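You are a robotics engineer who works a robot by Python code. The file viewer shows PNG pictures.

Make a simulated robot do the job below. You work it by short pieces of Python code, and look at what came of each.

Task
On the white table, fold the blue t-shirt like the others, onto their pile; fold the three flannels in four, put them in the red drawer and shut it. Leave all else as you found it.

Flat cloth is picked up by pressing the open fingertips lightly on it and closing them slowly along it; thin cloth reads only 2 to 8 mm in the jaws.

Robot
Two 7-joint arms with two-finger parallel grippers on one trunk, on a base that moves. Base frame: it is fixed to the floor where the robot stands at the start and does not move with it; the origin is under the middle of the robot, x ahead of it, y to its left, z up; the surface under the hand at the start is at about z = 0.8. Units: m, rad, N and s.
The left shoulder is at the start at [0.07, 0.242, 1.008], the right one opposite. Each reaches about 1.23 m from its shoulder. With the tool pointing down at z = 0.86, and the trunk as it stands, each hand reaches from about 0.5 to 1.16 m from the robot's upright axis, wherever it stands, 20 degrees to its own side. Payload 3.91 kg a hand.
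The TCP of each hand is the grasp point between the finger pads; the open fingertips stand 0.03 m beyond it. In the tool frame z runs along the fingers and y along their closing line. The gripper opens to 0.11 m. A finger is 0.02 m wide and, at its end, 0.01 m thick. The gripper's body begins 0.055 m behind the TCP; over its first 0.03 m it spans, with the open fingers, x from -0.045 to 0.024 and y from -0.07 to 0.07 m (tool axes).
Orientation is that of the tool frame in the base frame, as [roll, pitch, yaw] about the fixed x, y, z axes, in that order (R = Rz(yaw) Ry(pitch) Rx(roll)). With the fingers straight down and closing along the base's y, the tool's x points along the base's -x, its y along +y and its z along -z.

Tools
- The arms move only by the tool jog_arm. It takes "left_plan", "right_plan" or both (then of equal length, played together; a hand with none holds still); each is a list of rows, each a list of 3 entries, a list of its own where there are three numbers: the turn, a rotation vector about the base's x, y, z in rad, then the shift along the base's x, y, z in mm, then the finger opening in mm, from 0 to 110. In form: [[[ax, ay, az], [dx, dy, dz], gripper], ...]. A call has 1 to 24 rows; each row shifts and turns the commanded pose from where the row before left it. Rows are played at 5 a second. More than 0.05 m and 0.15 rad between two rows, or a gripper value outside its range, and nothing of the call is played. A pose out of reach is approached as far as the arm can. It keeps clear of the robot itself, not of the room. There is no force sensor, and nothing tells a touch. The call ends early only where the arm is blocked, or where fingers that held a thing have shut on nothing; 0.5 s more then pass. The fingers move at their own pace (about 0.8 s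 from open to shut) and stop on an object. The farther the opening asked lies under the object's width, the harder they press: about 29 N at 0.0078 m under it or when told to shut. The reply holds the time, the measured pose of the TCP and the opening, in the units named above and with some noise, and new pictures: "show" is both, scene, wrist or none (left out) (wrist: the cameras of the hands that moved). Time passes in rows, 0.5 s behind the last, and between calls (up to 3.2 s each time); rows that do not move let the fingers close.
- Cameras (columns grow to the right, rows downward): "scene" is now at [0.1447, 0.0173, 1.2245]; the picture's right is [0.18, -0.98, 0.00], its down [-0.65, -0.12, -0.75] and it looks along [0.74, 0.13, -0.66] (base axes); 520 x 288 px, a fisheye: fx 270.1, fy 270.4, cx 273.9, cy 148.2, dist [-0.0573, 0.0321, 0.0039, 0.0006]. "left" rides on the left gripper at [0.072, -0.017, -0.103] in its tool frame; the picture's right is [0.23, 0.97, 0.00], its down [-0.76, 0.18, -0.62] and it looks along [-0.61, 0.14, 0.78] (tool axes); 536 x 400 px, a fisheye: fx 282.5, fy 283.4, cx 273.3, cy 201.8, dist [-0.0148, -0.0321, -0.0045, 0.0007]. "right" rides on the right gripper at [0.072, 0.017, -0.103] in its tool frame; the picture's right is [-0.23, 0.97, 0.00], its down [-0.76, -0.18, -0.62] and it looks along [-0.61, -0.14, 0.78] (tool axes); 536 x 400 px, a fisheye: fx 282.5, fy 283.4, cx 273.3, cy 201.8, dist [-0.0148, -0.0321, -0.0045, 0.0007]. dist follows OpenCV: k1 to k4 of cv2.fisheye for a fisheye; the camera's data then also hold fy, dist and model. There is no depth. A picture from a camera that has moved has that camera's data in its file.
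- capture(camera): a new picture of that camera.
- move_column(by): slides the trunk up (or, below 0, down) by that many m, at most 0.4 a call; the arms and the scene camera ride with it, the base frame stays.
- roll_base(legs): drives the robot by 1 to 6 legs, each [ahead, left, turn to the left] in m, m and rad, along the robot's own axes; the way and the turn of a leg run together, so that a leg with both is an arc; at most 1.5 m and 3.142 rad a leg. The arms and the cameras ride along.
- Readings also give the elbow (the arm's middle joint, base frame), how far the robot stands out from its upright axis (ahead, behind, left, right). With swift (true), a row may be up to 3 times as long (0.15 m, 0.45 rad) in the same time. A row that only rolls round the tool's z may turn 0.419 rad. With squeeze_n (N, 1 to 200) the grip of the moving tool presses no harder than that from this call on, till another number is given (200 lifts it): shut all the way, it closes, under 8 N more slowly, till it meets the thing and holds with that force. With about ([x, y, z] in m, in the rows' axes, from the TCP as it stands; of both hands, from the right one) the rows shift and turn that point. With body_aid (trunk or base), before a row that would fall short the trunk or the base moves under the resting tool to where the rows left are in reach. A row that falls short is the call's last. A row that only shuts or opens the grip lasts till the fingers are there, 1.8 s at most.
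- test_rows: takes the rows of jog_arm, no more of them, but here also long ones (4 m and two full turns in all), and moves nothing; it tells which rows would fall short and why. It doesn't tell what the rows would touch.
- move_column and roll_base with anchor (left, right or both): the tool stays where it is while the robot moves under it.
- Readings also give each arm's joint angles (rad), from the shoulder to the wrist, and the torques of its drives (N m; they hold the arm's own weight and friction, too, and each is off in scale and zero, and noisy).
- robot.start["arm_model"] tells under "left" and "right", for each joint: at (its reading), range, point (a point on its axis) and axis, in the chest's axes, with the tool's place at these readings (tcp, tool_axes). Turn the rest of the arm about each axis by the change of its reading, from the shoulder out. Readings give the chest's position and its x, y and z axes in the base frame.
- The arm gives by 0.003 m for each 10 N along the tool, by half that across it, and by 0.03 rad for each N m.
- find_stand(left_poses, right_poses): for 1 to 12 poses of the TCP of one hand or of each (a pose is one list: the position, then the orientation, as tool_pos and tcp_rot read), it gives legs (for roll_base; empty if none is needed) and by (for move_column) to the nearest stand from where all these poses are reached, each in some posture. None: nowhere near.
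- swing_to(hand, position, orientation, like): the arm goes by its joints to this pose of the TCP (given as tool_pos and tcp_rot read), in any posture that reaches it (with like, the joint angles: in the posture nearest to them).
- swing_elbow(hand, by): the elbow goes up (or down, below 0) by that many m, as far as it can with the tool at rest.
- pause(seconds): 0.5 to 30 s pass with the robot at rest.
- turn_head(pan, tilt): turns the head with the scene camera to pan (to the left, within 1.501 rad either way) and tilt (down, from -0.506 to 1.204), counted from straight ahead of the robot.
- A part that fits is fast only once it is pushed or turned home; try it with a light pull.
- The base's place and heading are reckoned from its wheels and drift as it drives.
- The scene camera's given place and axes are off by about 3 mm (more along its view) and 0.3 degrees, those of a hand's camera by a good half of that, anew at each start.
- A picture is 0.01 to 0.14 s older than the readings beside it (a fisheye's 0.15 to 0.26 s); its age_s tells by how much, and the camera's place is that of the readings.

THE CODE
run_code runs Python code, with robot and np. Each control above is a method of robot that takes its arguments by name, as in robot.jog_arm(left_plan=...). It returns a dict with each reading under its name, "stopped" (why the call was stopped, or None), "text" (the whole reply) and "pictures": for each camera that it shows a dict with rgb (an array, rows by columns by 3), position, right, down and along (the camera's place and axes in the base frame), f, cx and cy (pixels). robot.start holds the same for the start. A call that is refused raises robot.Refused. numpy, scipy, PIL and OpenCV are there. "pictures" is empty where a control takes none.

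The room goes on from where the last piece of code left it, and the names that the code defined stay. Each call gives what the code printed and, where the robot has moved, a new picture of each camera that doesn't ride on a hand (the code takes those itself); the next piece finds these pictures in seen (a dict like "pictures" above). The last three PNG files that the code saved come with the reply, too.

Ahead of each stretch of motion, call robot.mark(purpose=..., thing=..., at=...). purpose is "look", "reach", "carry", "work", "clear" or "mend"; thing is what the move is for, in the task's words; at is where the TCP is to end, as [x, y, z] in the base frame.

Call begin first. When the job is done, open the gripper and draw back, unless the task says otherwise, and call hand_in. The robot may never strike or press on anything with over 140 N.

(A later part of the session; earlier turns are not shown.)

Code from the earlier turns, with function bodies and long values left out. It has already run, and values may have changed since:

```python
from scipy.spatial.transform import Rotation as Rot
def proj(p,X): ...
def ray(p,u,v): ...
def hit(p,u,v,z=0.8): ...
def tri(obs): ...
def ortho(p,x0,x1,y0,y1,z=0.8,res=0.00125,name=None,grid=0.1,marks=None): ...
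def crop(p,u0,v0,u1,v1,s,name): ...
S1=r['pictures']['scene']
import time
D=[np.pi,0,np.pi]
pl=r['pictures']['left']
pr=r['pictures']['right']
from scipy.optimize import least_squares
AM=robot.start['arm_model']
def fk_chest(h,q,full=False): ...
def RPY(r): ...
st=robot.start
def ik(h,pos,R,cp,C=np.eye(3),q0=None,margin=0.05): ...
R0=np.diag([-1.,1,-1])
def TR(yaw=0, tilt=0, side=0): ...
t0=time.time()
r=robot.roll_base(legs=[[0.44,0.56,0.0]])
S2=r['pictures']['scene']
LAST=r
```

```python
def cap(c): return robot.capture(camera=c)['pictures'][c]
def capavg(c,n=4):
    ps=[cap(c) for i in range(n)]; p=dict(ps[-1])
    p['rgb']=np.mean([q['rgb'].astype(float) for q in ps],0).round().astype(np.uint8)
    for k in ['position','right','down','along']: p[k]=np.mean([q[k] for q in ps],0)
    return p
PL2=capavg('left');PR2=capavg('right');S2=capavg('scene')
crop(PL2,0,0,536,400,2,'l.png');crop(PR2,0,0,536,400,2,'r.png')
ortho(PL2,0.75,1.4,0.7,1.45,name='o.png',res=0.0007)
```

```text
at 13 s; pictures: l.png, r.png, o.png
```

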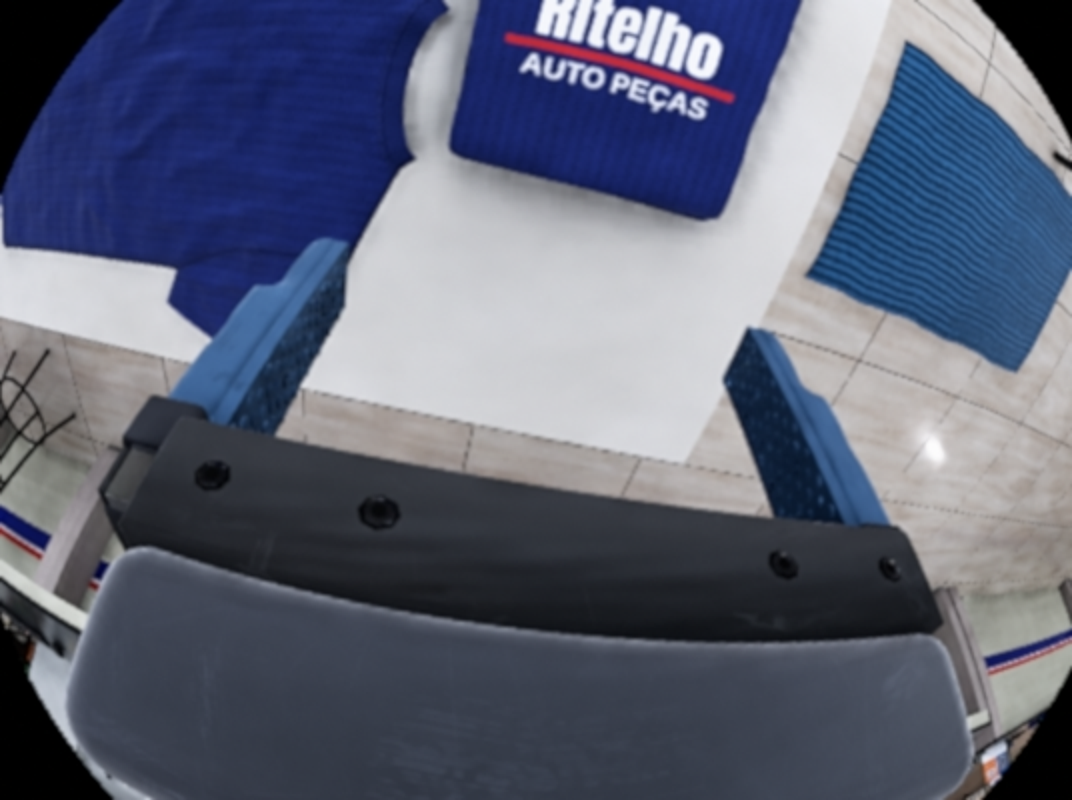

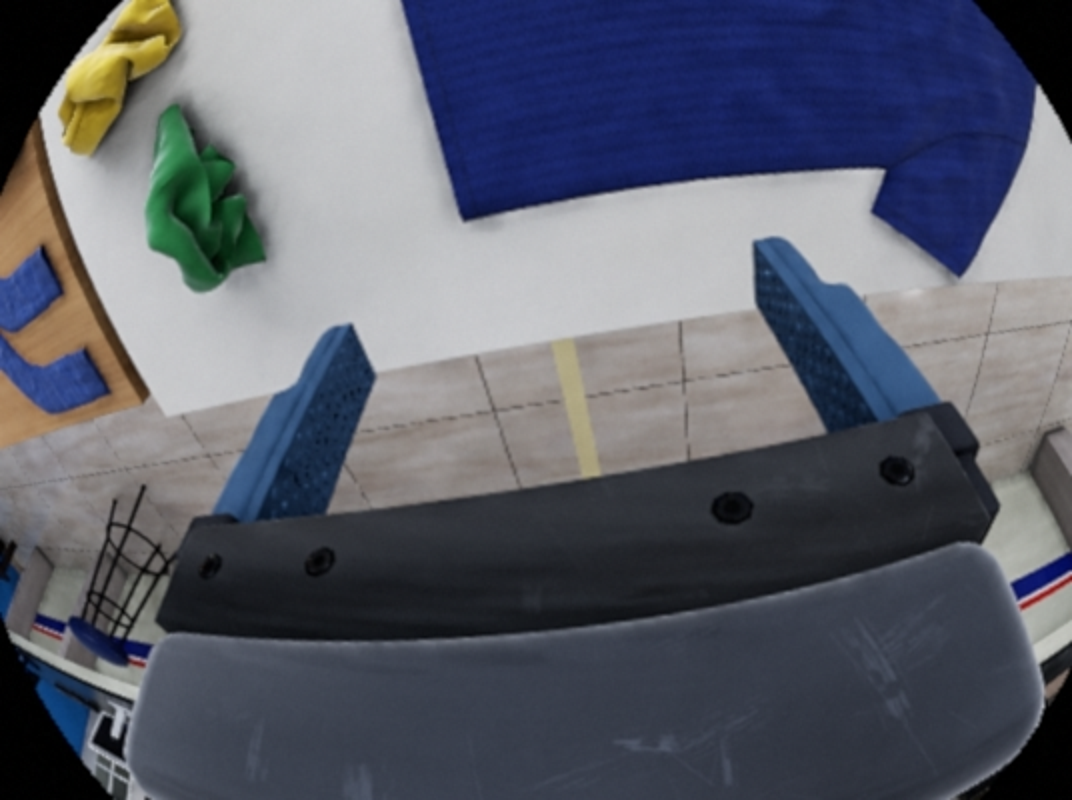

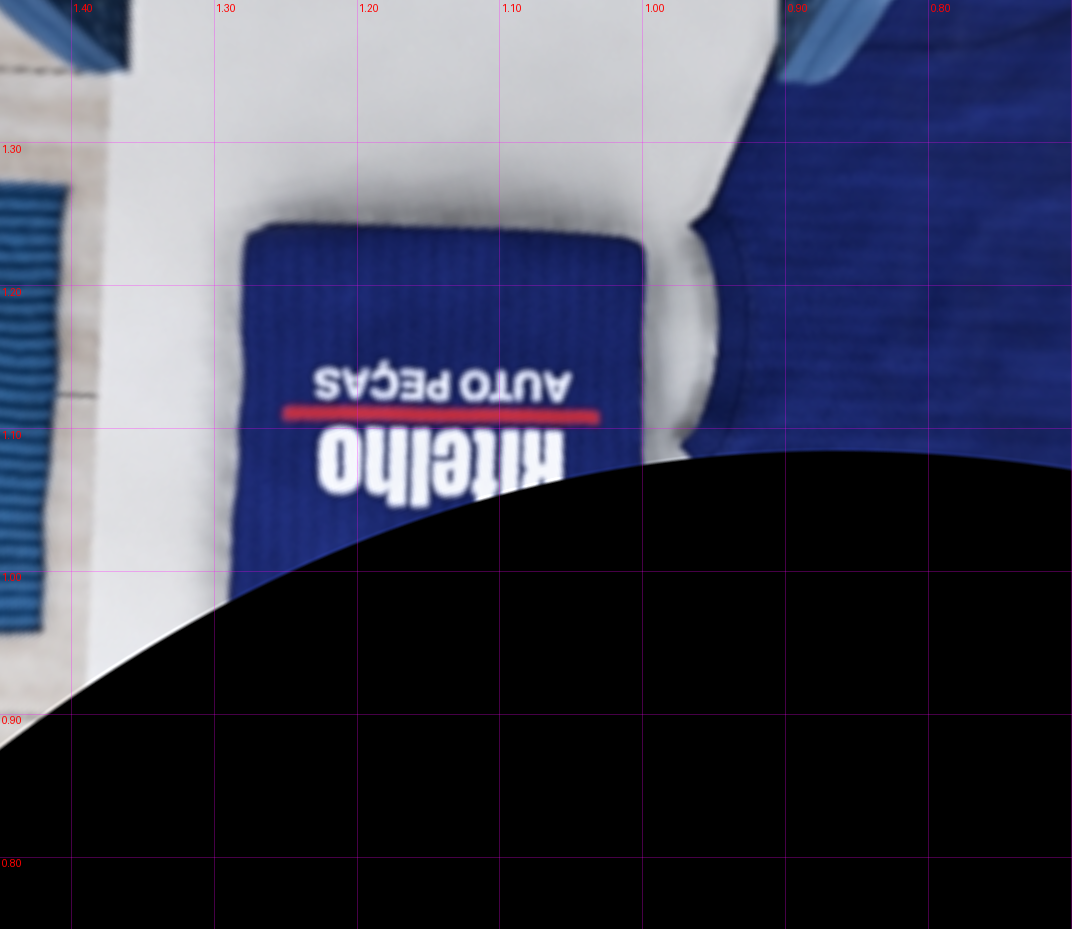

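```python
def u2(u,v,s): return ((u+0.5)/s-0.5,(v+0.5)/s-0.5)
def O(p,u,v,s): return (p,)+u2(u,v,s)
print('red l',tri([O(PL2,505,37,2),O(S2,471,418,3)]))
print('red r',tri([O(PL2,734,98,2),O(S2,339,408,3)]))
print('hemF',tri([O(PR2,464,221,2),O(S2,1109,313,3),O(PL2,5,246,2)]))
print('hemF',tri([O(PR2,464,221,2),O(S2,1109,313,3)]))
print('cuffF low',tri([O(PR2,872,212,2),O(S2,821,259,3),O(PL2,167,302,2)]))
print('pitF',tri([O(PR2,886,169,2),O(S2,807,281,3),O(PL2,177,268,2)]))
print('tipF',tri([O(PR2,961,278,2),O(S2,741,214,3)]))
print('tab BR',tri([O(PR2,166,416,2),O(S2,1363,299,3)]))
print('tab BL',tri([O(PL2,685,463,2),O(S2,415,211,3)]))
print('collarF',tri([O(PL2,415,159,2),O(S2,562,355,3)]))
for n,(u,v) in dict(hemN=(1148,662),hemF=(1109,313),pitN=(731,626),cuffN=(738,670),tipN=(585,729),shN=(527,560),colN=(519,455),colF=(562,355),shF=(637,284),tipF=(741,214),cuffF=(821,259),pitF=(807,281),FL=(175,624),FR=(1513,779)).items():
    print(n,hit(S2,*u2(u,v,3),0.802).round(3))
ortho(S2,0.8,1.35,0.9,1.45,z=0.835,name='o.png',res=0.0006,grid=0.05)
```

```text
red l (array([1.10805446, 1.03278784, 0.83894556]), [array([-0.5,  0.3]), array([-0.2,  0.1])])
red r (array([1.1090062 , 1.23887838, 0.83986314]), [array([-0.2,  0.1]), array([-0.1,  0. ])])
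hemF (array([1.3846165 , 0.26369228, 0.80908981]), [array([-2.3, -0.6]), array([-1.1,  0.5]), array([-0.4,  1.3])])
hemF (array([1.38502607, 0.26397742, 0.81255861]), [array([-2.4,  0.2]), array([-1. , -0.2])])
cuffF low (array([1.44888703, 0.65537182, 0.80892255]), [array([-0.4,  0.2]), array([-0.5,  0.2]), array([-0.5,  0.3])])
pitF (array([1.40412259, 0.67322928, 0.80457348]), [array([-1.5, -0.6]), array([-1.3,  0.4]), array([-1.3,  1.4])])
tipF (array([1.52977765, 0.77753442, 0.82392308]), [array([-0.3, -0.3]), array([-0.1, -0.2])])
tab BR (array([ 1.51288864, -0.22837891,  0.80176634]), [array([-1.5,  1.6]), array([-1. ,  0.7])])
tab BL (array([1.56154749, 1.35629589, 0.81333659]), [array([-0.7,  0.5]), array([-0.3,  0.3])])
collarF (array([1.24427695, 0.96684416, 0.80449381]), [array([-1.2,  1. ]), array([-0.5,  0.5])])
hemN [0.893 0.277 0.802]
hemF [1.397 0.255 0.802]
pitN [0.907 0.691 0.802]
cuffN [0.862 0.678 0.802]
tipN [0.782 0.813 0.802]
shN [0.954 0.919 0.802]
colN [1.088 0.972 0.802]
colF [1.25  0.967 0.802]
shF [1.39  0.901 0.802]
tipF [1.559 0.783 0.802]
cuffF [1.459 0.654 0.802]
pitF [1.41  0.669 0.802]
FL [0.786 1.389 0.802]
FR [ 0.726 -0.204  0.802]
at 13 s; pictures: o.png
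```

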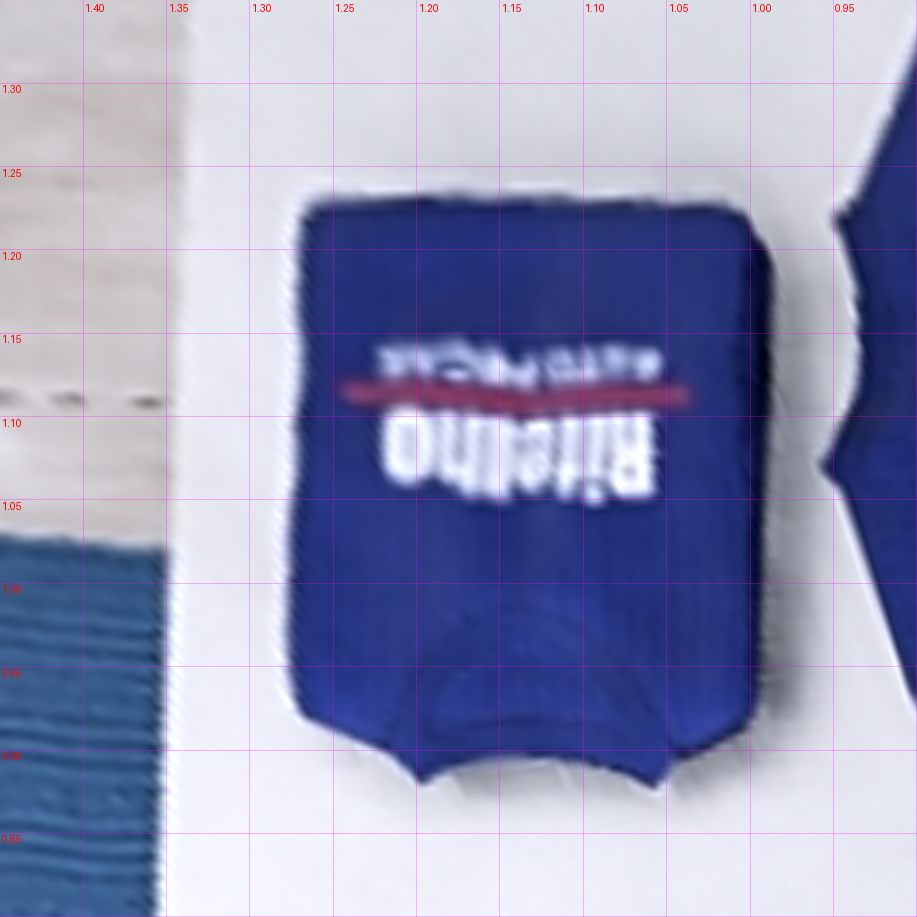

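```python
from scipy.spatial.transform import Slerp
CMD={}
def sync(r=None,hands=('left','right')):
    r=r or LAST
    for h in hands: CMD[h]=[np.array(r[h+'_tool_pos']),RPY(r[h+'_tcp_rot']),CMD[h][2] if h in CMD else 110.]
sync(LAST)
def seg(a,b,n,ease=False,gease=None):
    out=[]; rv=Rot.from_matrix(b[1]@a[1].T).as_rotvec()
    for i in range(1,n+1):
        s=i/n
        if ease: s=0.5*s+0.5*(3*s*s-2*s**3)
        out.append([np.array(a[0])+(np.array(b[0])-a[0])*s,Rot.from_rotvec(rv*s).as_matrix()@a[1],a[2]+(b[2]-a[2])*s])
    return out
def need(a,b,v=0.048,w=0.14):
    return max(1,int(np.ceil(np.linalg.norm(np.array(b[0])-a[0])/v)),int(np.ceil(np.linalg.norm(Rot.from_matrix(b[1]@a[1].T).as_rotvec())/w)))
def torows(start,poses):
    rows=[]; a=start
    for b in poses:
        rows.append([Rot.from_matrix(b[1]@a[1].T).as_rotvec().round(5).tolist(),((np.array(b[0])-a[0])*1000).round(2).tolist(),float(round(min(110,max(0,b[2])),1))]); a=b
    return rows
def brief(r):
    for h in ['left','right']:
        e=np.array(r[h+'_tool_pos'])-CMD[h][0]; er=Rot.from_matrix(RPY(r[h+'_tcp_rot'])@CMD[h][1].T).as_rotvec()
        print(h,r[h+'_tool_pos'],'err mm',(e*1000).round(1),'rad',er.round(3),'grip',r[h+'_gripper_width'],'q',r[h+'_joint angles'],'tau',r[h+'_joint torques'],'elb',r[h+'_elbow'])
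    print('t',r['clock'],'stopped',r['stopped'],'chest',r['chest position'])
def play(L=None,R=None,test=False,quiet=False,**kw):
    global LAST
    if L is not None and R is not None:
        n=max(len(L),len(R)); L=L+[L[-1]]*(n-len(L)); R=R+[R[-1]]*(n-len(R))
    n=len(L if L is not None else R)
    if test:
        a={}
        assert n<=24,n
        if L is not None: a['left_plan']=torows(CMD['left'],L)
        if R is not None: a['right_plan']=torows(CMD['right'],R)
        r=robot.test_rows(**a); print(r['text']); return r
    k=int(np.ceil(n/24)); m=int(np.ceil(n/k))
    for i in range(0,n,m):
        a={}
        if L is not None: a['left_plan']=torows(CMD['left'],L[i:i+m])
        if R is not None: a['right_plan']=torows(CMD['right'],R[i:i+m])
        r=robot.jog_arm(**a,**kw); LAST=r
        if L is not None: CMD['left']=list(L[i:i+m][-1])
        if R is not None: CMD['right']=list(R[i:i+m][-1])
        if r['stopped']:
            print('STOPPED',r['stopped']); print(r['text']); break
    if not quiet: brief(r)
    return r
def path(h,wps,v=0.048,w=0.14,n=None,start=None):
    # smooth path through waypoints [pos,R,grip]; corners rounded
    W=[start or CMD[h]]+[[np.array(a[0],float),a[1],a[2]] for a in wps]
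    dense=[W[0]]
    for a,b in zip(W[:-1],W[1:]): dense+=seg(a,b,max(2,need(a,b,v/10,w/10)))
    N=len(dense); Pp=np.array([d[0] for d in dense])
    if len(W)>2:
        from scipy.ndimage import gaussian_filter1d
        pad=40; ext=np.vstack([2*Pp[0]-Pp[np.minimum(np.arange(pad,0,-1),N-1)],Pp,2*Pp[-1]-Pp[np.maximum(np.arange(N-2,N-2-pad,-1),0)]])
        Pp=gaussian_filter1d(ext,4,axis=0)[pad:pad+N]; Pp[0]=W[0][0]; Pp[-1]=W[-1][0]
    n=n or int(np.ceil((N-1)/10*1.12))
    out=[]
    for i in range(1,n+1):
        s=i/n; s=0.78*s+0.22*(3*s*s-2*s**3); x=s*(N-1); j=min(int(x),N-2); f=x-j
        R_=Rot.from_rotvec(Rot.from_matrix(dense[j+1][1]@dense[j][1].T).as_rotvec()*f).as_matrix()@dense[j][1]
        out.append([Pp[j]*(1-f)+Pp[j+1]*f,R_,dense[j][2]*(1-f)+dense[j+1][2]*f])
    return out
def both(wl,wr,v=0.048,w=0.14):
    n=max(len(path('left',wl,v,w)),len(path('right',wr,v,w)))
    return path('left',wl,v,w,n),path('right',wr,v,w,n)
SO=np.array([1.145,0.266,0]); ang=-0.034
U=np.array([-np.sin(ang),np.cos(ang),0]); V=np.array([np.cos(ang),np.sin(ang),0]); Z=np.array([0,0,1.])
def sp(u,v,z): return SO+u*U+v*V+z*Z
RL=TR(-np.pi/2+ang); RR=TR(np.pi/2+ang)
L,R=both([[sp(0.49,0.325,0.90),RL,44]],[[sp(0.018,0.223,0.90),RR,44]])
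print(len(L)); play(L,R,test=True)
```

```text
14
every row is in reach
at 13 s; pictures: scene
```

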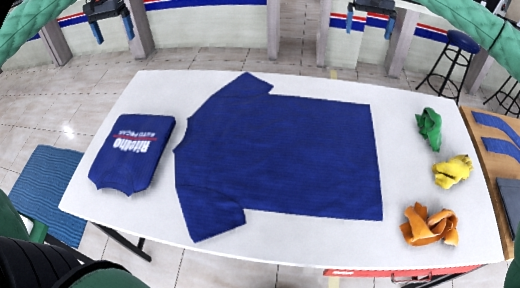

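```python
robot.mark(purpose='reach',thing='blue t-shirt',at=sp(0.49,0.325,0.83).tolist())
play(L,R)
def look(n=3):
    global PL,PR,PS
    PL=capavg('left',n);PR=capavg('right',n);PS=capavg('scene',n)
    crop(PL,0,0,536,400,2,'l.png');crop(PR,0,0,536,400,2,'r.png');crop(PS,0,0,520,288,3,'s.png')
look()
```

```text
left [1.4866, 0.7428, 0.8992] err mm [ 0.1 -1.9 -0.8] rad [ 0.004 -0.002  0.001] grip 0.044 q [1.414, 0.349, -1.709, 0.85, 1.578, -1.318, -1.084] tau [56.79, 3.11, 13.82, 0.93, 0.54, -0.15, 0.11] elb [1.033, 0.952, 1.222]
right [1.3681, 0.2755, 0.9008] err mm [-0.4 -0.9  0.8] rad [0.004 0.    0.001] grip 0.044 q [1.342, 0.674, -1.587, 1.323, 1.428, -1.363, -0.883] tau [59.41, 4.78, 18.2, 3.93, 0.13, -0.41, 0.05] elb [0.944, 0.009, 1.206]
t 16.5 stopped None chest [0.4621, 0.563, 1.3071]
at 17 s; pictures: scene, l.png, r.png, s.png
```

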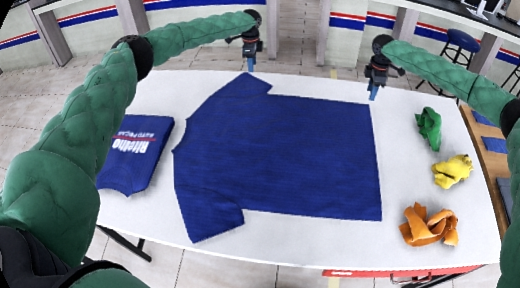

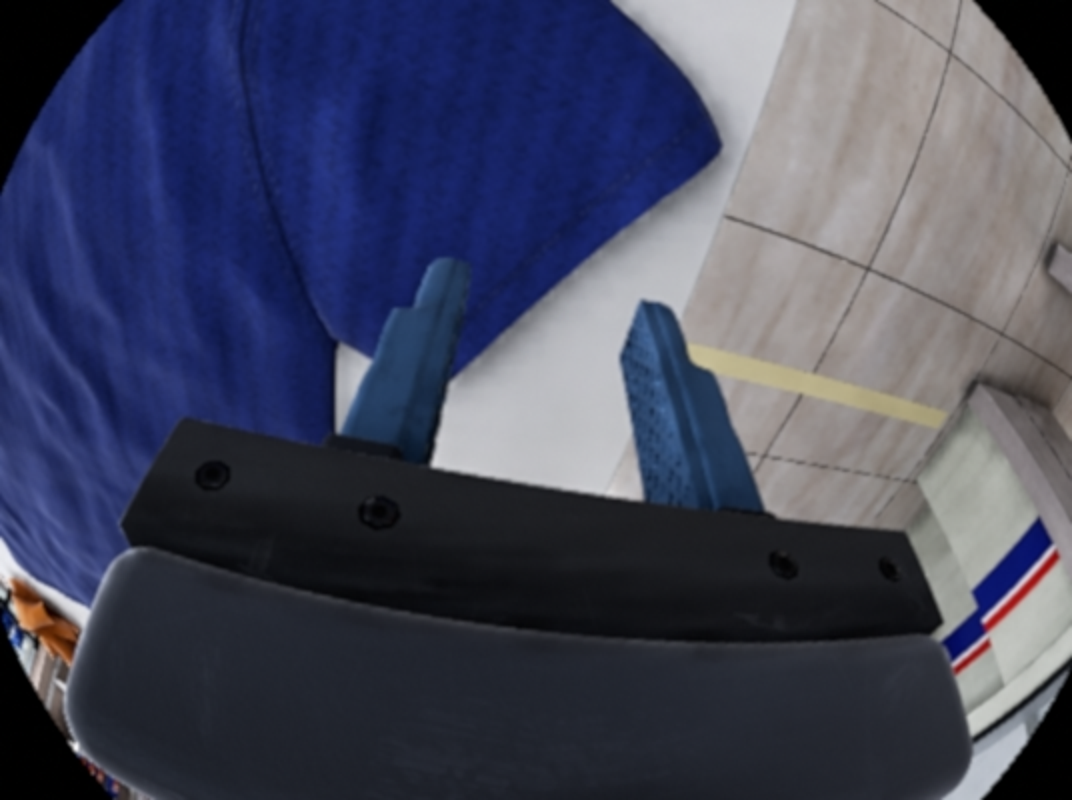

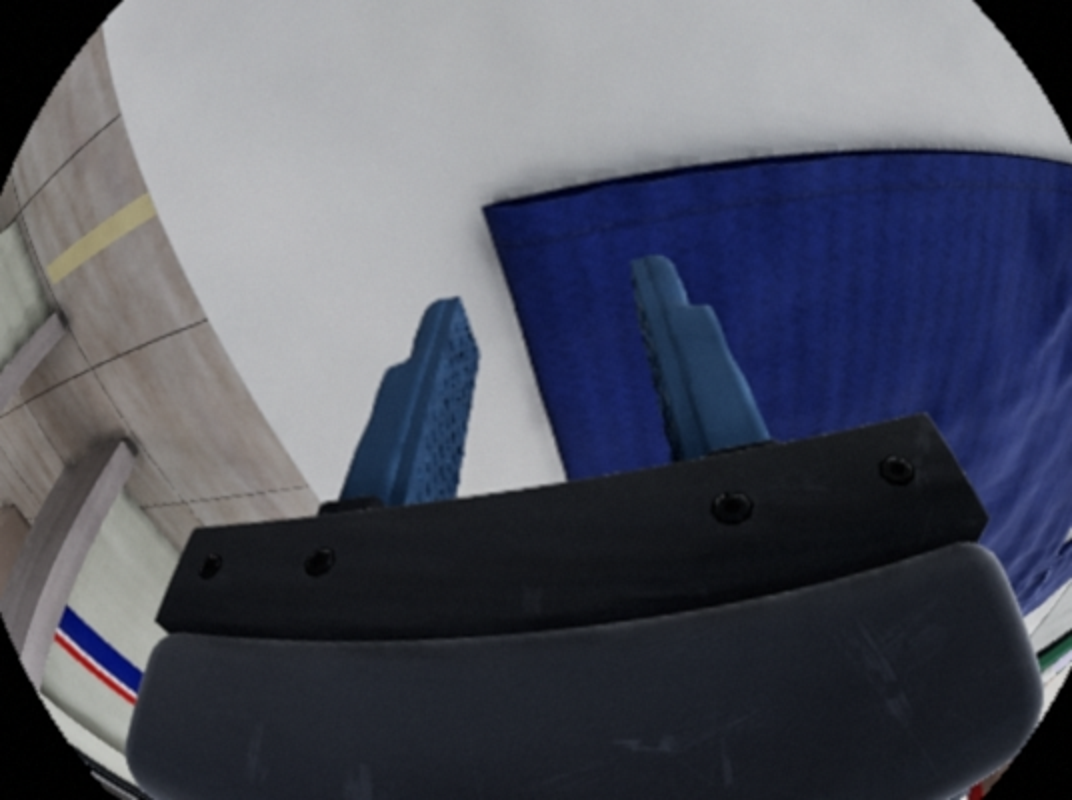

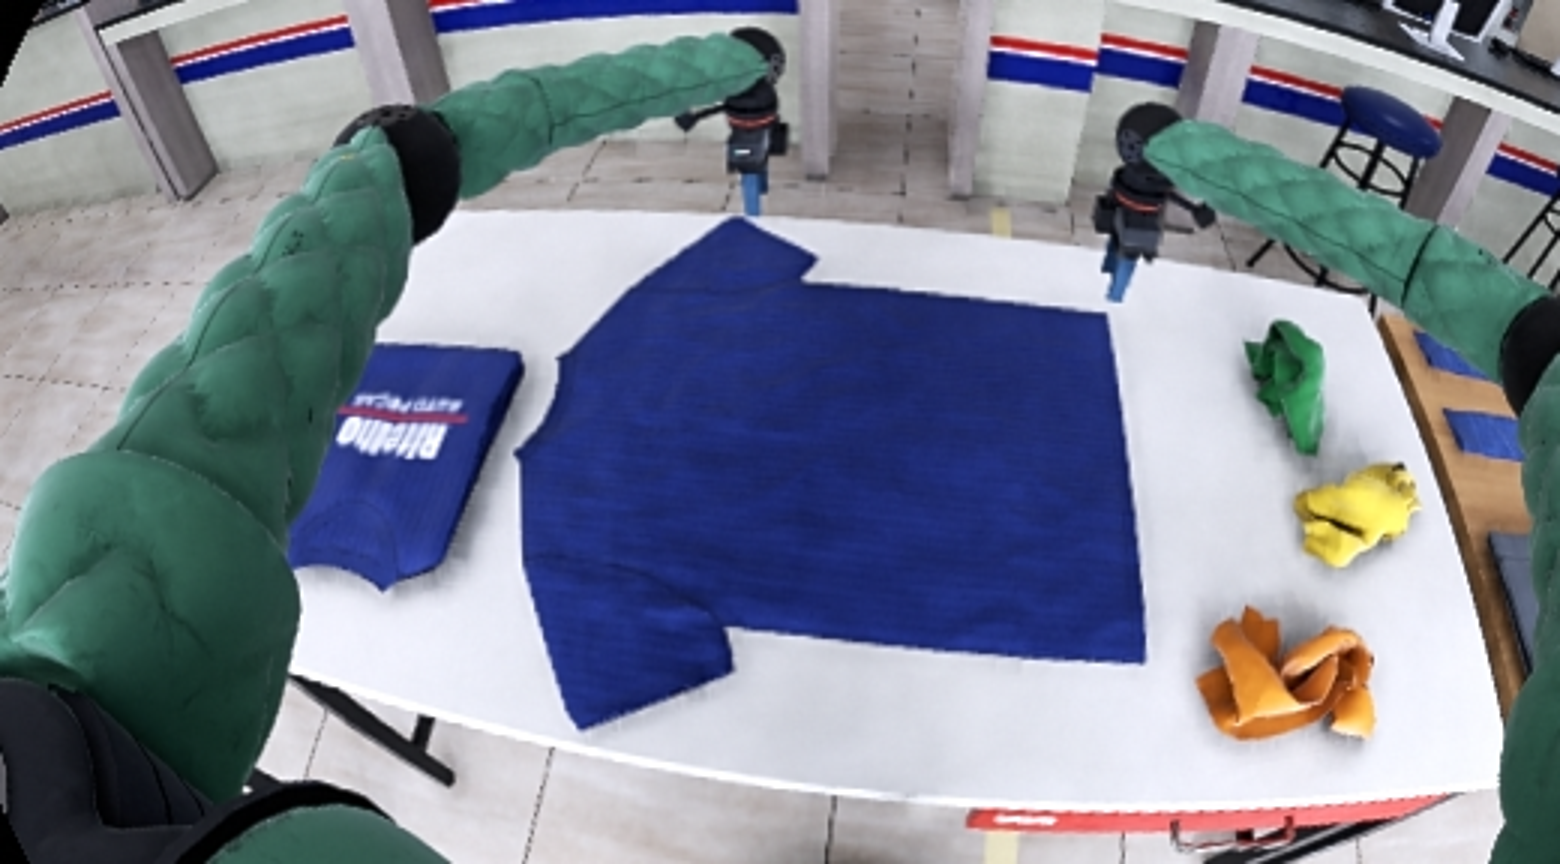

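```python
PL3,PR3,PS3=PL,PR,PS
print('hemF',tri([O(PR3,483,207,2),O(PR2,464,221,2)]))
print('hemF',tri([O(PR3,483,207,2),O(PS3,1107,313,3)]))
print('hemF',tri([O(PR3,483,207,2),O(PL2,5,246,2)]))
print('pit',tri([O(PL3,337,341,2),O(PL2,177,268,2)]))
print('pit',tri([O(PL3,337,341,2),O(PR2,886,169,2)]))
print('tip',tri([O(PL3,721,148,2),O(PR2,961,278,2)]))
print('tip',tri([O(PL3,721,148,2),O(PS3,738,214,3)]))
ortho(PL3,1.35,1.62,0.6,0.87,z=0.805,res=0.0004,grid=0.02,name='l.png')
ortho(PR3,1.28,1.55,0.17,0.44,z=0.805,res=0.0004,grid=0.02,name='r.png')
crop(PR3,220,60,420,140,7,'s.png')
```

```text
hemF (array([1.3911722 , 0.26414724, 0.79580531]), [array([ 0.1, -0.1]), array([0. , 0.1])])
hemF (array([1.38844958, 0.26008069, 0.80817978]), [array([ 0.2, -0.7]), array([-0.1, -0.1])])
hemF (array([1.38617256, 0.26079583, 0.80437951]), [array([ 4. , -2.3]), array([0., 1.])])
pit (array([1.40455936, 0.67206783, 0.79643317]), [array([-0.,  0.]), array([0., 0.])])
pit (array([1.40640145, 0.67736271, 0.8036175 ]), [array([-0.6, -0.4]), array([-0.1,  0.3])])
tip (array([1.53850982, 0.7888319 , 0.81202686]), [array([-0.5, -0.3]), array([0. , 0.2])])
tip (array([1.54086252, 0.78490993, 0.81202609]), [array([1. , 5.7]), array([-0.9,  0.4])])
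at 17 s; pictures: l.png, r.png, s.png
```

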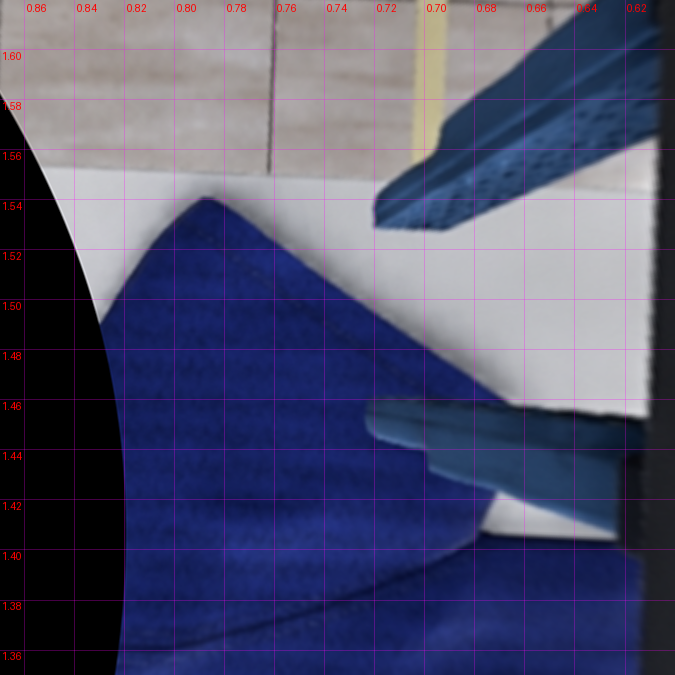

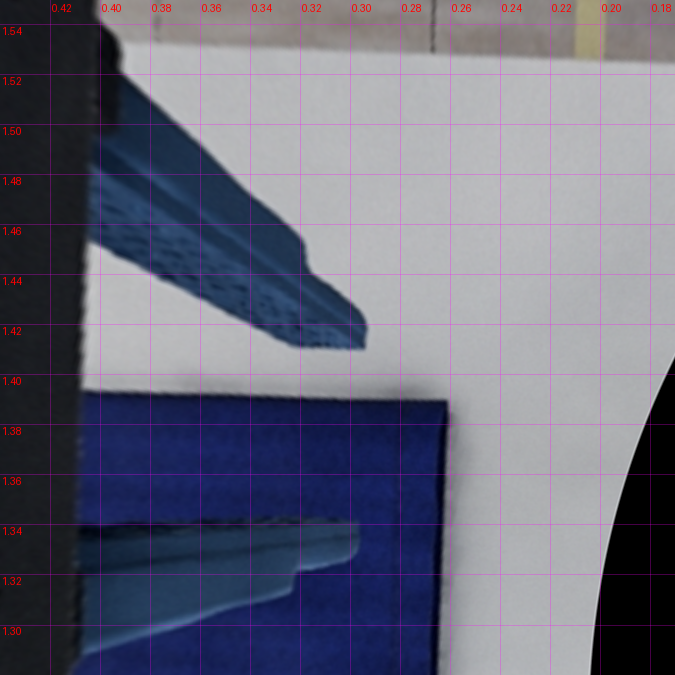

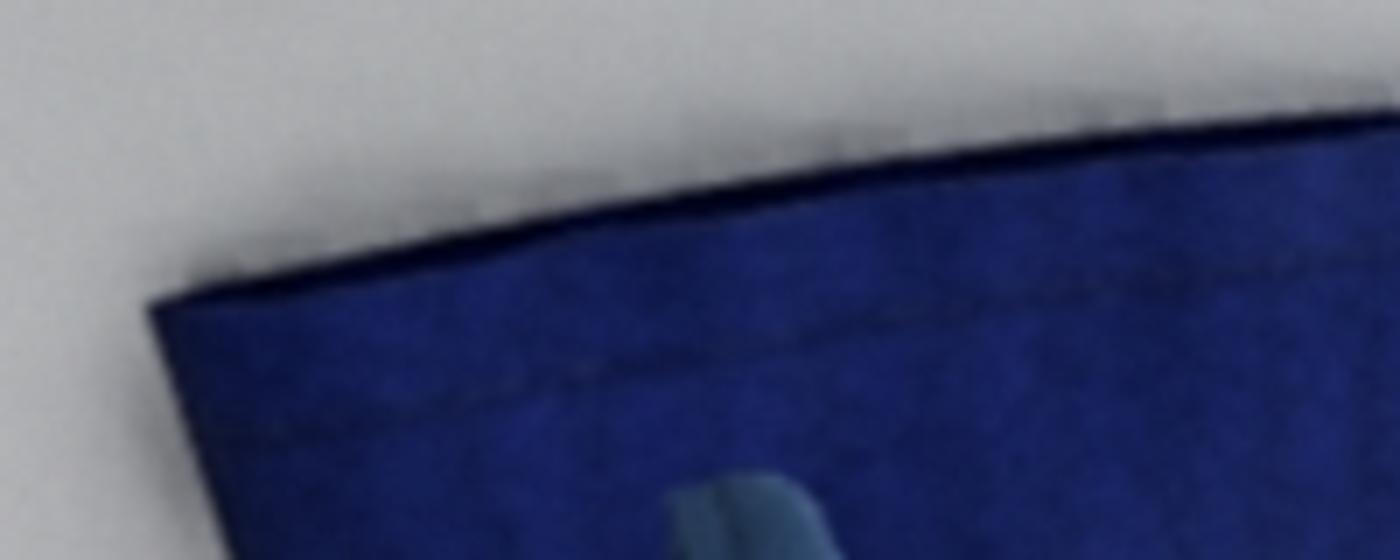

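```python
pL=np.array([1.487,0.750,0.836]); pR=np.array([1.363,0.280,0.836])
L,R=both([[pL,RL,44]],[[pR,RR,44]],v=0.022)
r=play(L,R)
for z in [0.832,0.829]:
    pL[2]=pR[2]=z
    r=play([[pL.copy(),RL,44]],[[pR.copy(),RR,44]])
look()
```

```text
left [1.4872, 0.7481, 0.835] err mm [ 0.2 -1.9 -1. ] rad [ 0.002  0.002 -0.001] grip 0.044 q [1.349, 0.305, -1.721, 0.747, 1.58, -1.26, -1.14] tau [56.86, 3.99, 12.16, 0.32, 0.61, -0.17, 0.08] elb [1.032, 0.929, 1.186]
right [1.3619, 0.2795, 0.8373] err mm [-1.1 -0.5  1.3] rad [0.004 0.    0.001] grip 0.044 q [1.285, 0.649, -1.614, 1.281, 1.403, -1.29, -0.887] tau [58.09, 5.53, 16.84, 4.17, 0.06, -0.33, -0.19] elb [0.945, 0.02, 1.179]
t 18.5 stopped None chest [0.4619, 0.563, 1.307]
left [1.4869, 0.7481, 0.8326] err mm [-0.1 -1.9  0.6] rad [ 0.002  0.002 -0.001] grip 0.0438 q [1.346, 0.304, -1.719, 0.742, 1.576, -1.257, -1.141] tau [53.52, 3.52, 12.12, -0.08, 0.51, -0.12, 0.02] elb [1.032, 0.928, 1.185]
right [1.3616, 0.2797, 0.8332] err mm [-1.4 -0.3  1.2] rad [0.004 0.    0.001] grip 0.044 q [1.281, 0.646, -1.614, 1.276, 1.401, -1.286, -0.89] tau [57.49, 4.33, 16.69, 4.07, 0.13, -0.12, -0.2] elb [0.945, 0.021, 1.1759]
t 18.9 stopped None chest [0.4616, 0.5631, 1.3071]
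left [1.4873, 0.7481, 0.8321] err mm [ 0.3 -1.9  3.1] rad [ 0.002 -0.     0.001] grip 0.0438 q [1.342, 0.3, -1.717, 0.733, 1.576, -1.257, -1.147] tau [49.91, 3.75, 10.3, 0.53, 0.38, -0.13, 0.05] elb [1.032, 0.926, 1.184]
right [1.3614, 0.2797, 0.8325] err mm [-1.6 -0.3  3.5] rad [0.004 0.    0.001] grip 0.0438 q [1.279, 0.644, -1.613, 1.271, 1.401, -1.285, -0.892] tau [54.89, 5.67, 15.43, 3.66, 0.3, -0.13, -0.22] elb [0.945, 0.022, 1.175]
t 19.4 stopped None chest [0.4602, 0.5629, 1.3073]
at 19 s; pictures: scene, l.png, r.png, s.png
```

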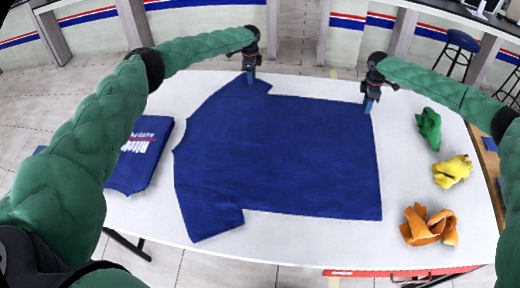

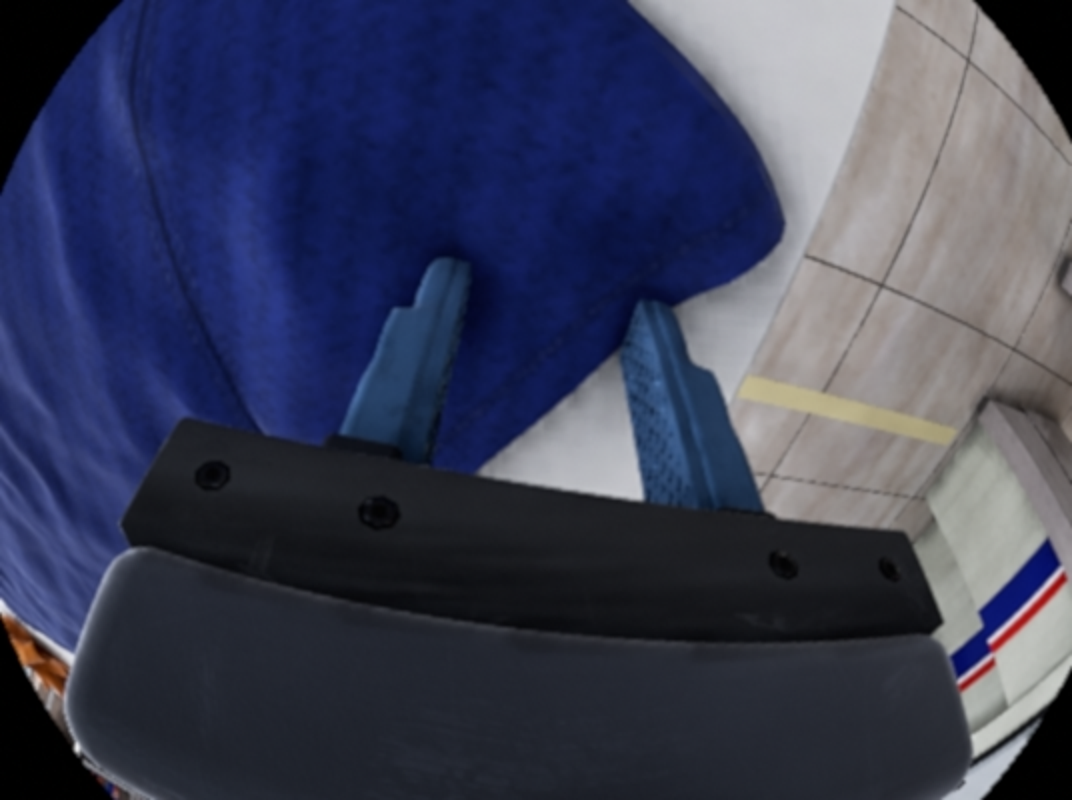

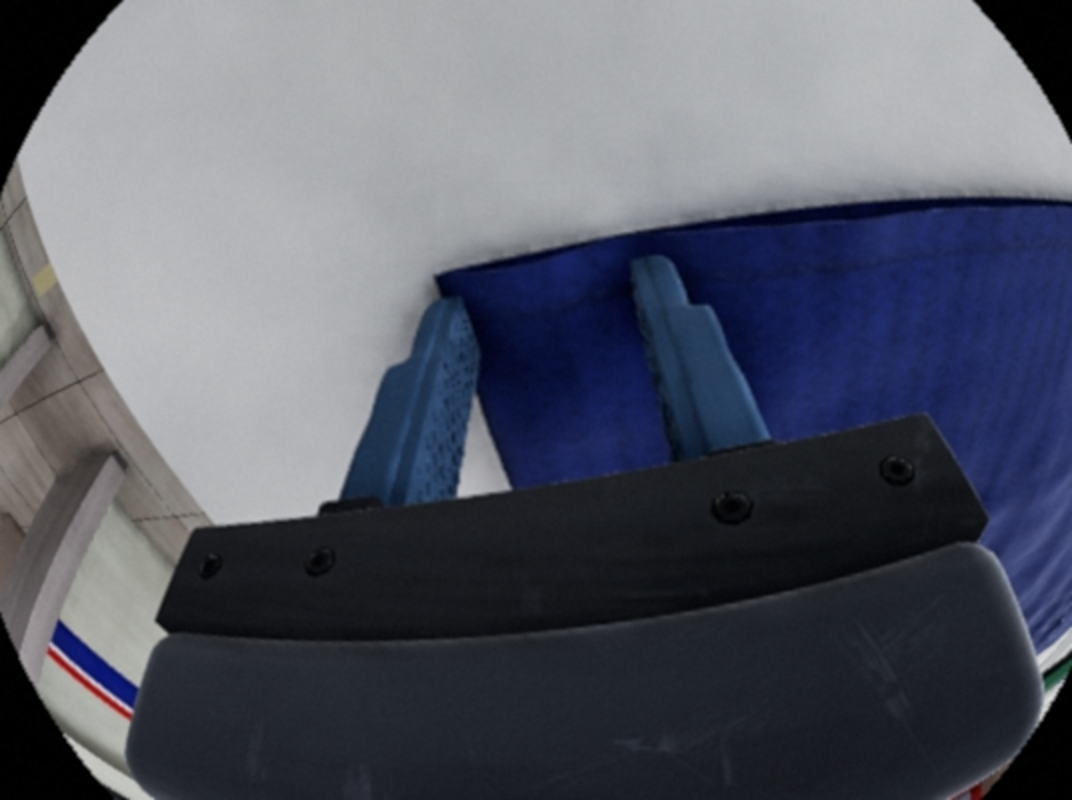

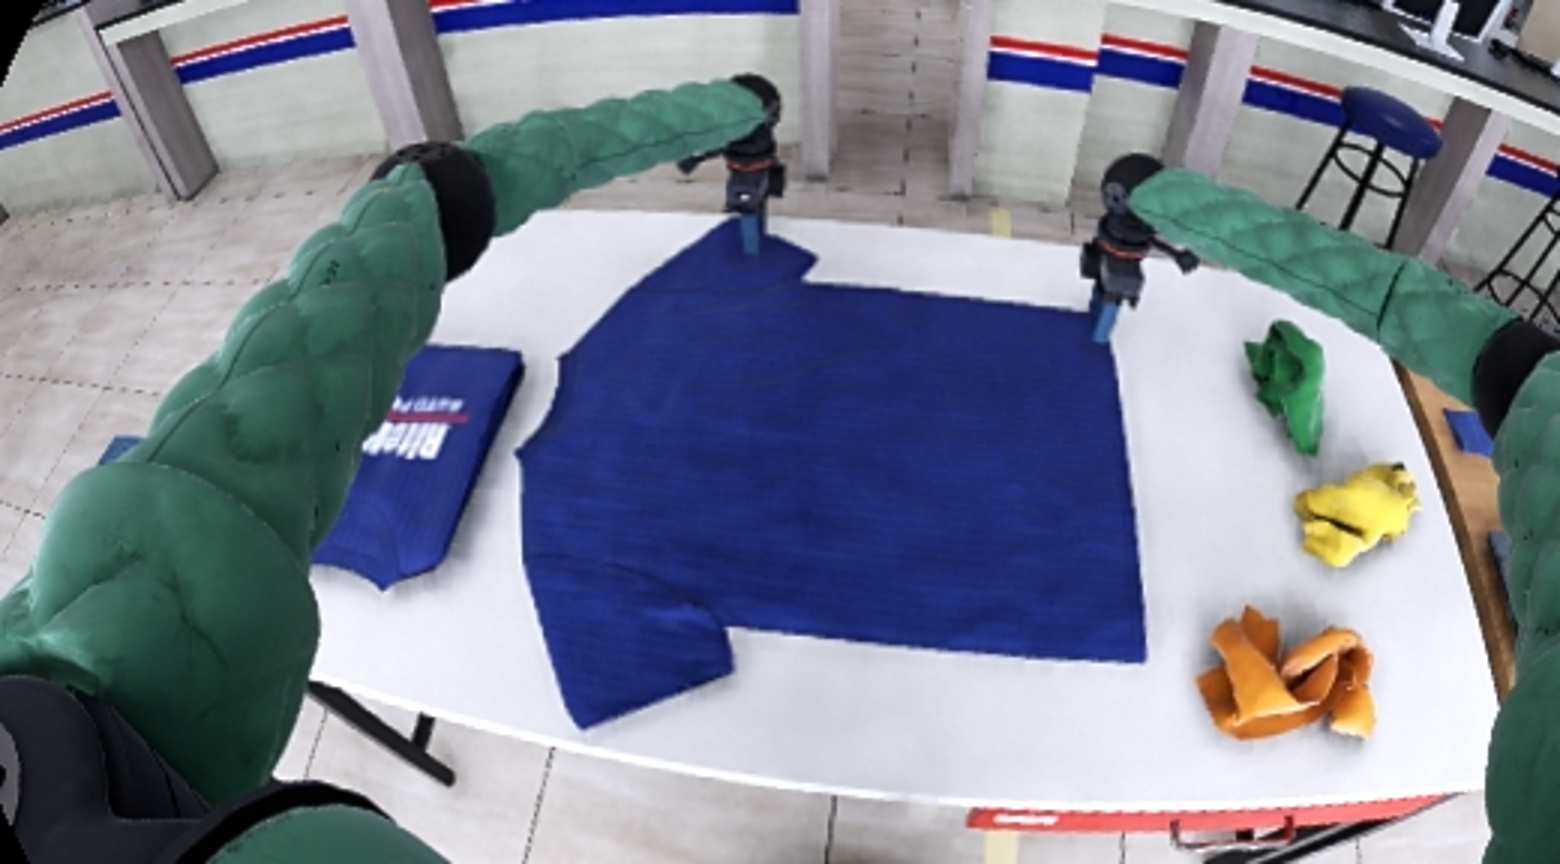

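```python
def closing(h,d,step=7,dz=0.0,keep=1.0,start=None):
    # close to 0, shifting the TCP along d by keep*half of the change
    a=start or CMD[h]; g0=a[2]; gs=list(np.arange(g0-step,11.9,-step))+[0,0,0]
    return [[a[0]+np.array(d)*keep*(g0-max(g,4))/2000+Z*dz,a[1],g] for g in gs]
robot.mark(purpose='work',thing='blue t-shirt: fold the far side in',at=sp(0.49,-0.03,0.85).tolist())
r=play(closing('left',-V,step=6,dz=0.0012),closing('right',-V,step=6))
look()
```

```text
left [1.468, 0.7492, 0.8321] err mm [ 1.  -1.5  1.9] rad [ 0.002 -0.004  0.002] grip 0.0036 q [1.346, 0.354, -1.721, 0.848, 1.552, -1.248, -1.077] tau [49.22, 3.64, 11.83, 0.71, 0.84, -0.48, 0.04] elb [1.025, 0.955, 1.187]
right [1.3429, 0.2807, 0.8324] err mm [-0.1  0.   3.4] rad [-0.003  0.002 -0.002] grip 0.0042 q [1.274, 0.672, -1.614, 1.332, 1.384, -1.292, -0.853] tau [51.04, 4.69, 14.63, 4.14, 0.03, -0.24, -0.17] elb [0.937, 0.0099, 1.175]
t 21.0 stopped None chest [0.4603, 0.5633, 1.3071]
at 22 s; pictures: scene, l.png, r.png, s.png
```

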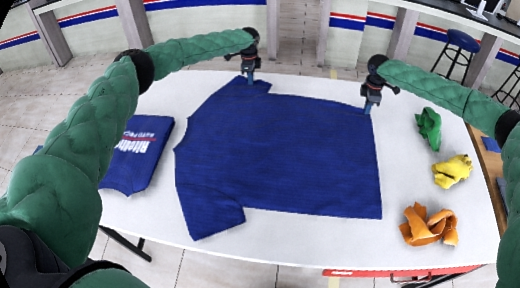

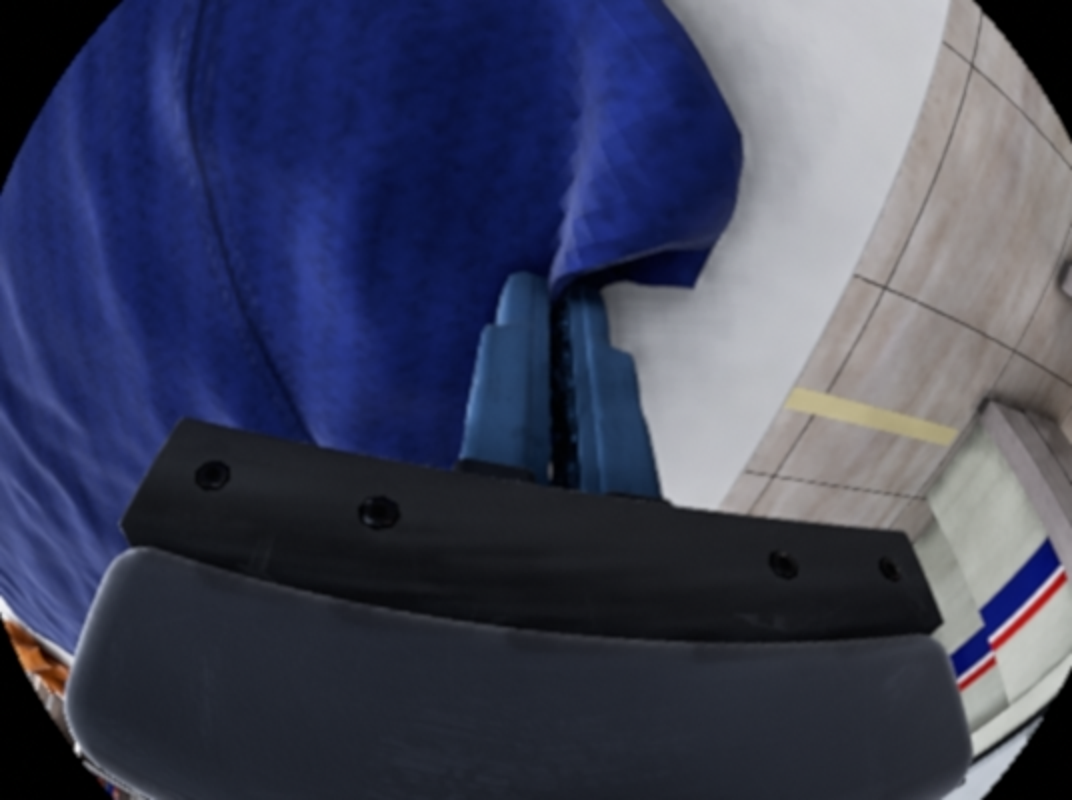

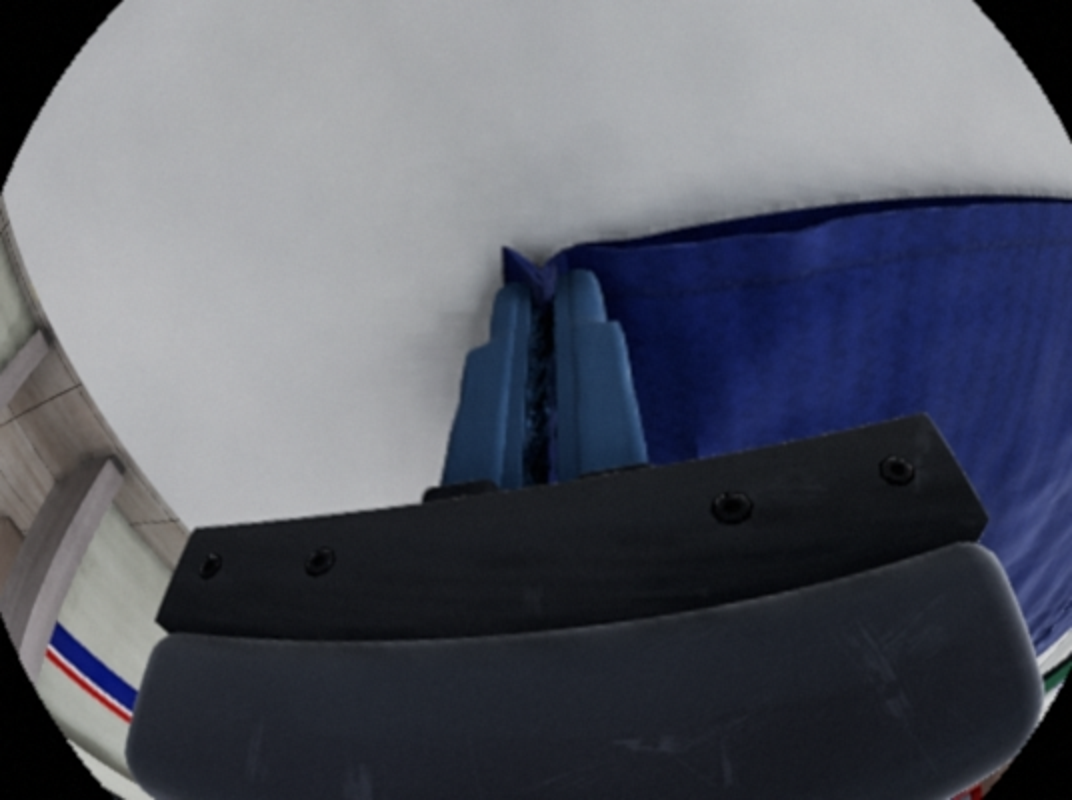

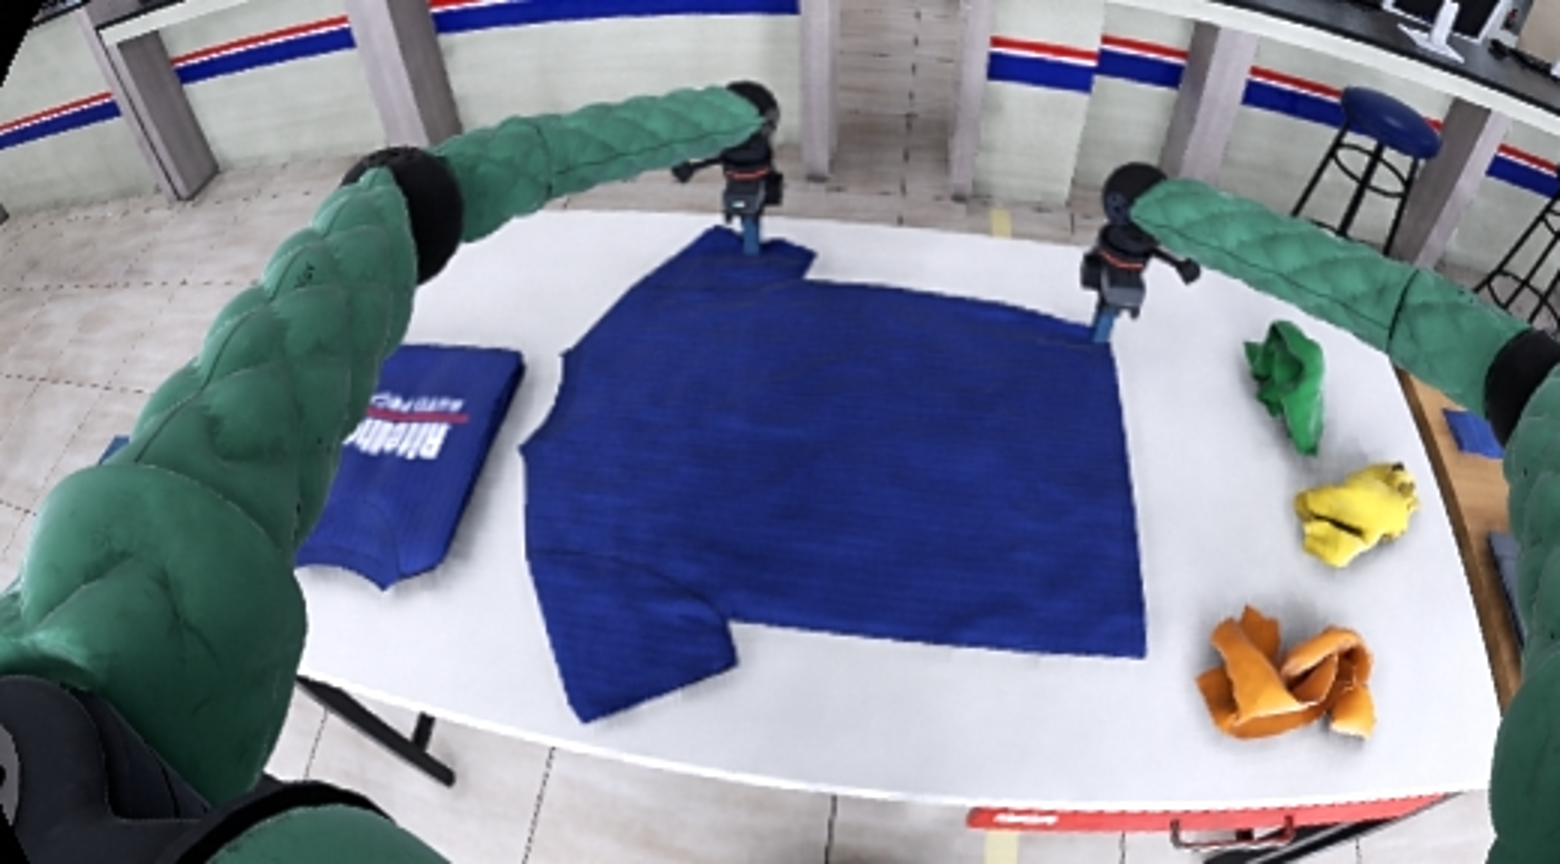

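```python
ZT=0.800
def tip(c): return c[0]+0.03*c[1][:,2]
def foldarc(h,end,apex,tilt,n,start=None,endR=None):
    # fingertip goes in an arc from where it is to end; tool leans so the tips point back to the fold
    a=start or CMD[h]; p0=tip(a); end=np.array(end,float); d=end-p0; dh=np.array([d[0],d[1],0]); dh/=np.linalg.norm(dh)
    ax=np.cross(Z,dh)   # positive turn about ax tips the fingertips backward
    R1=Rot.from_rotvec(ax*tilt).as_matrix()@(a[1] if endR is None else endR)
    rv=Rot.from_matrix(R1@a[1].T).as_rotvec(); out=[]
    for i in range(1,n+1):
        s=i/n; s=0.7*s+0.3*(3*s*s-2*s**3); ph=np.pi*s
        f=0.65*(1-np.cos(ph))/2+0.35*s
        p=p0+d*f+Z*apex*(0.7*np.sin(ph)+0.3*(1-abs(2*s-1)**1.3))
        R_=Rot.from_rotvec(rv*s).as_matrix()@a[1]
        out.append([p-0.03*R_[:,2],R_,a[2]])
    return out
SO=np.array([1.151,0.265,0])
def uv(p): d=np.array(p)-SO; return np.array([d@U,d@V]).round(4)
print(uv(tip(CMD['left'])),uv(tip(CMD['right'])))
uL=uv(tip(CMD['left']))[0];uR=uv(tip(CMD['right']))[0]
L=foldarc('left',sp(uL,-0.020,0.820),0.145,0.5,16); R=foldarc('right',sp(uR-0.002,0.086,0.818),0.062,0.5,16)
print(L[-1][1][:,2]); play(L,R,test=True)
play(L,R); look()
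```

```text
[0.4961 0.2993] [0.0222 0.1914]
[ 0.47915057 -0.01623506 -0.87758256]
every row is in reach
left [1.1321, 0.7613, 0.8478] err mm [-1.4 -0.7  1.5] rad [ 0.     0.004 -0.001] grip 0.0036 q [1.333, 0.892, -1.897, 2.084, 0.628, -1.114, -0.087] tau [34.83, 7.56, 16.35, 6.18, 0.15, -0.27, 0.13] elb [0.876, 1.202, 1.209]
right [1.2223, 0.2826, 0.8458] err mm [-1.   0.1  1.5] rad [0.005 0.002 0.002] grip 0.0042 q [1.206, 0.935, -1.667, 1.88, 0.742, -1.038, -0.339] tau [44.26, 8.06, 17.31, 5.08, -0.37, -0.12, -0.13] elb [0.835, -0.095, 1.178]
t 26.7 stopped None chest [0.4573, 0.5643, 1.3059]
at 27 s; pictures: scene, l.png, r.png, s.png
```

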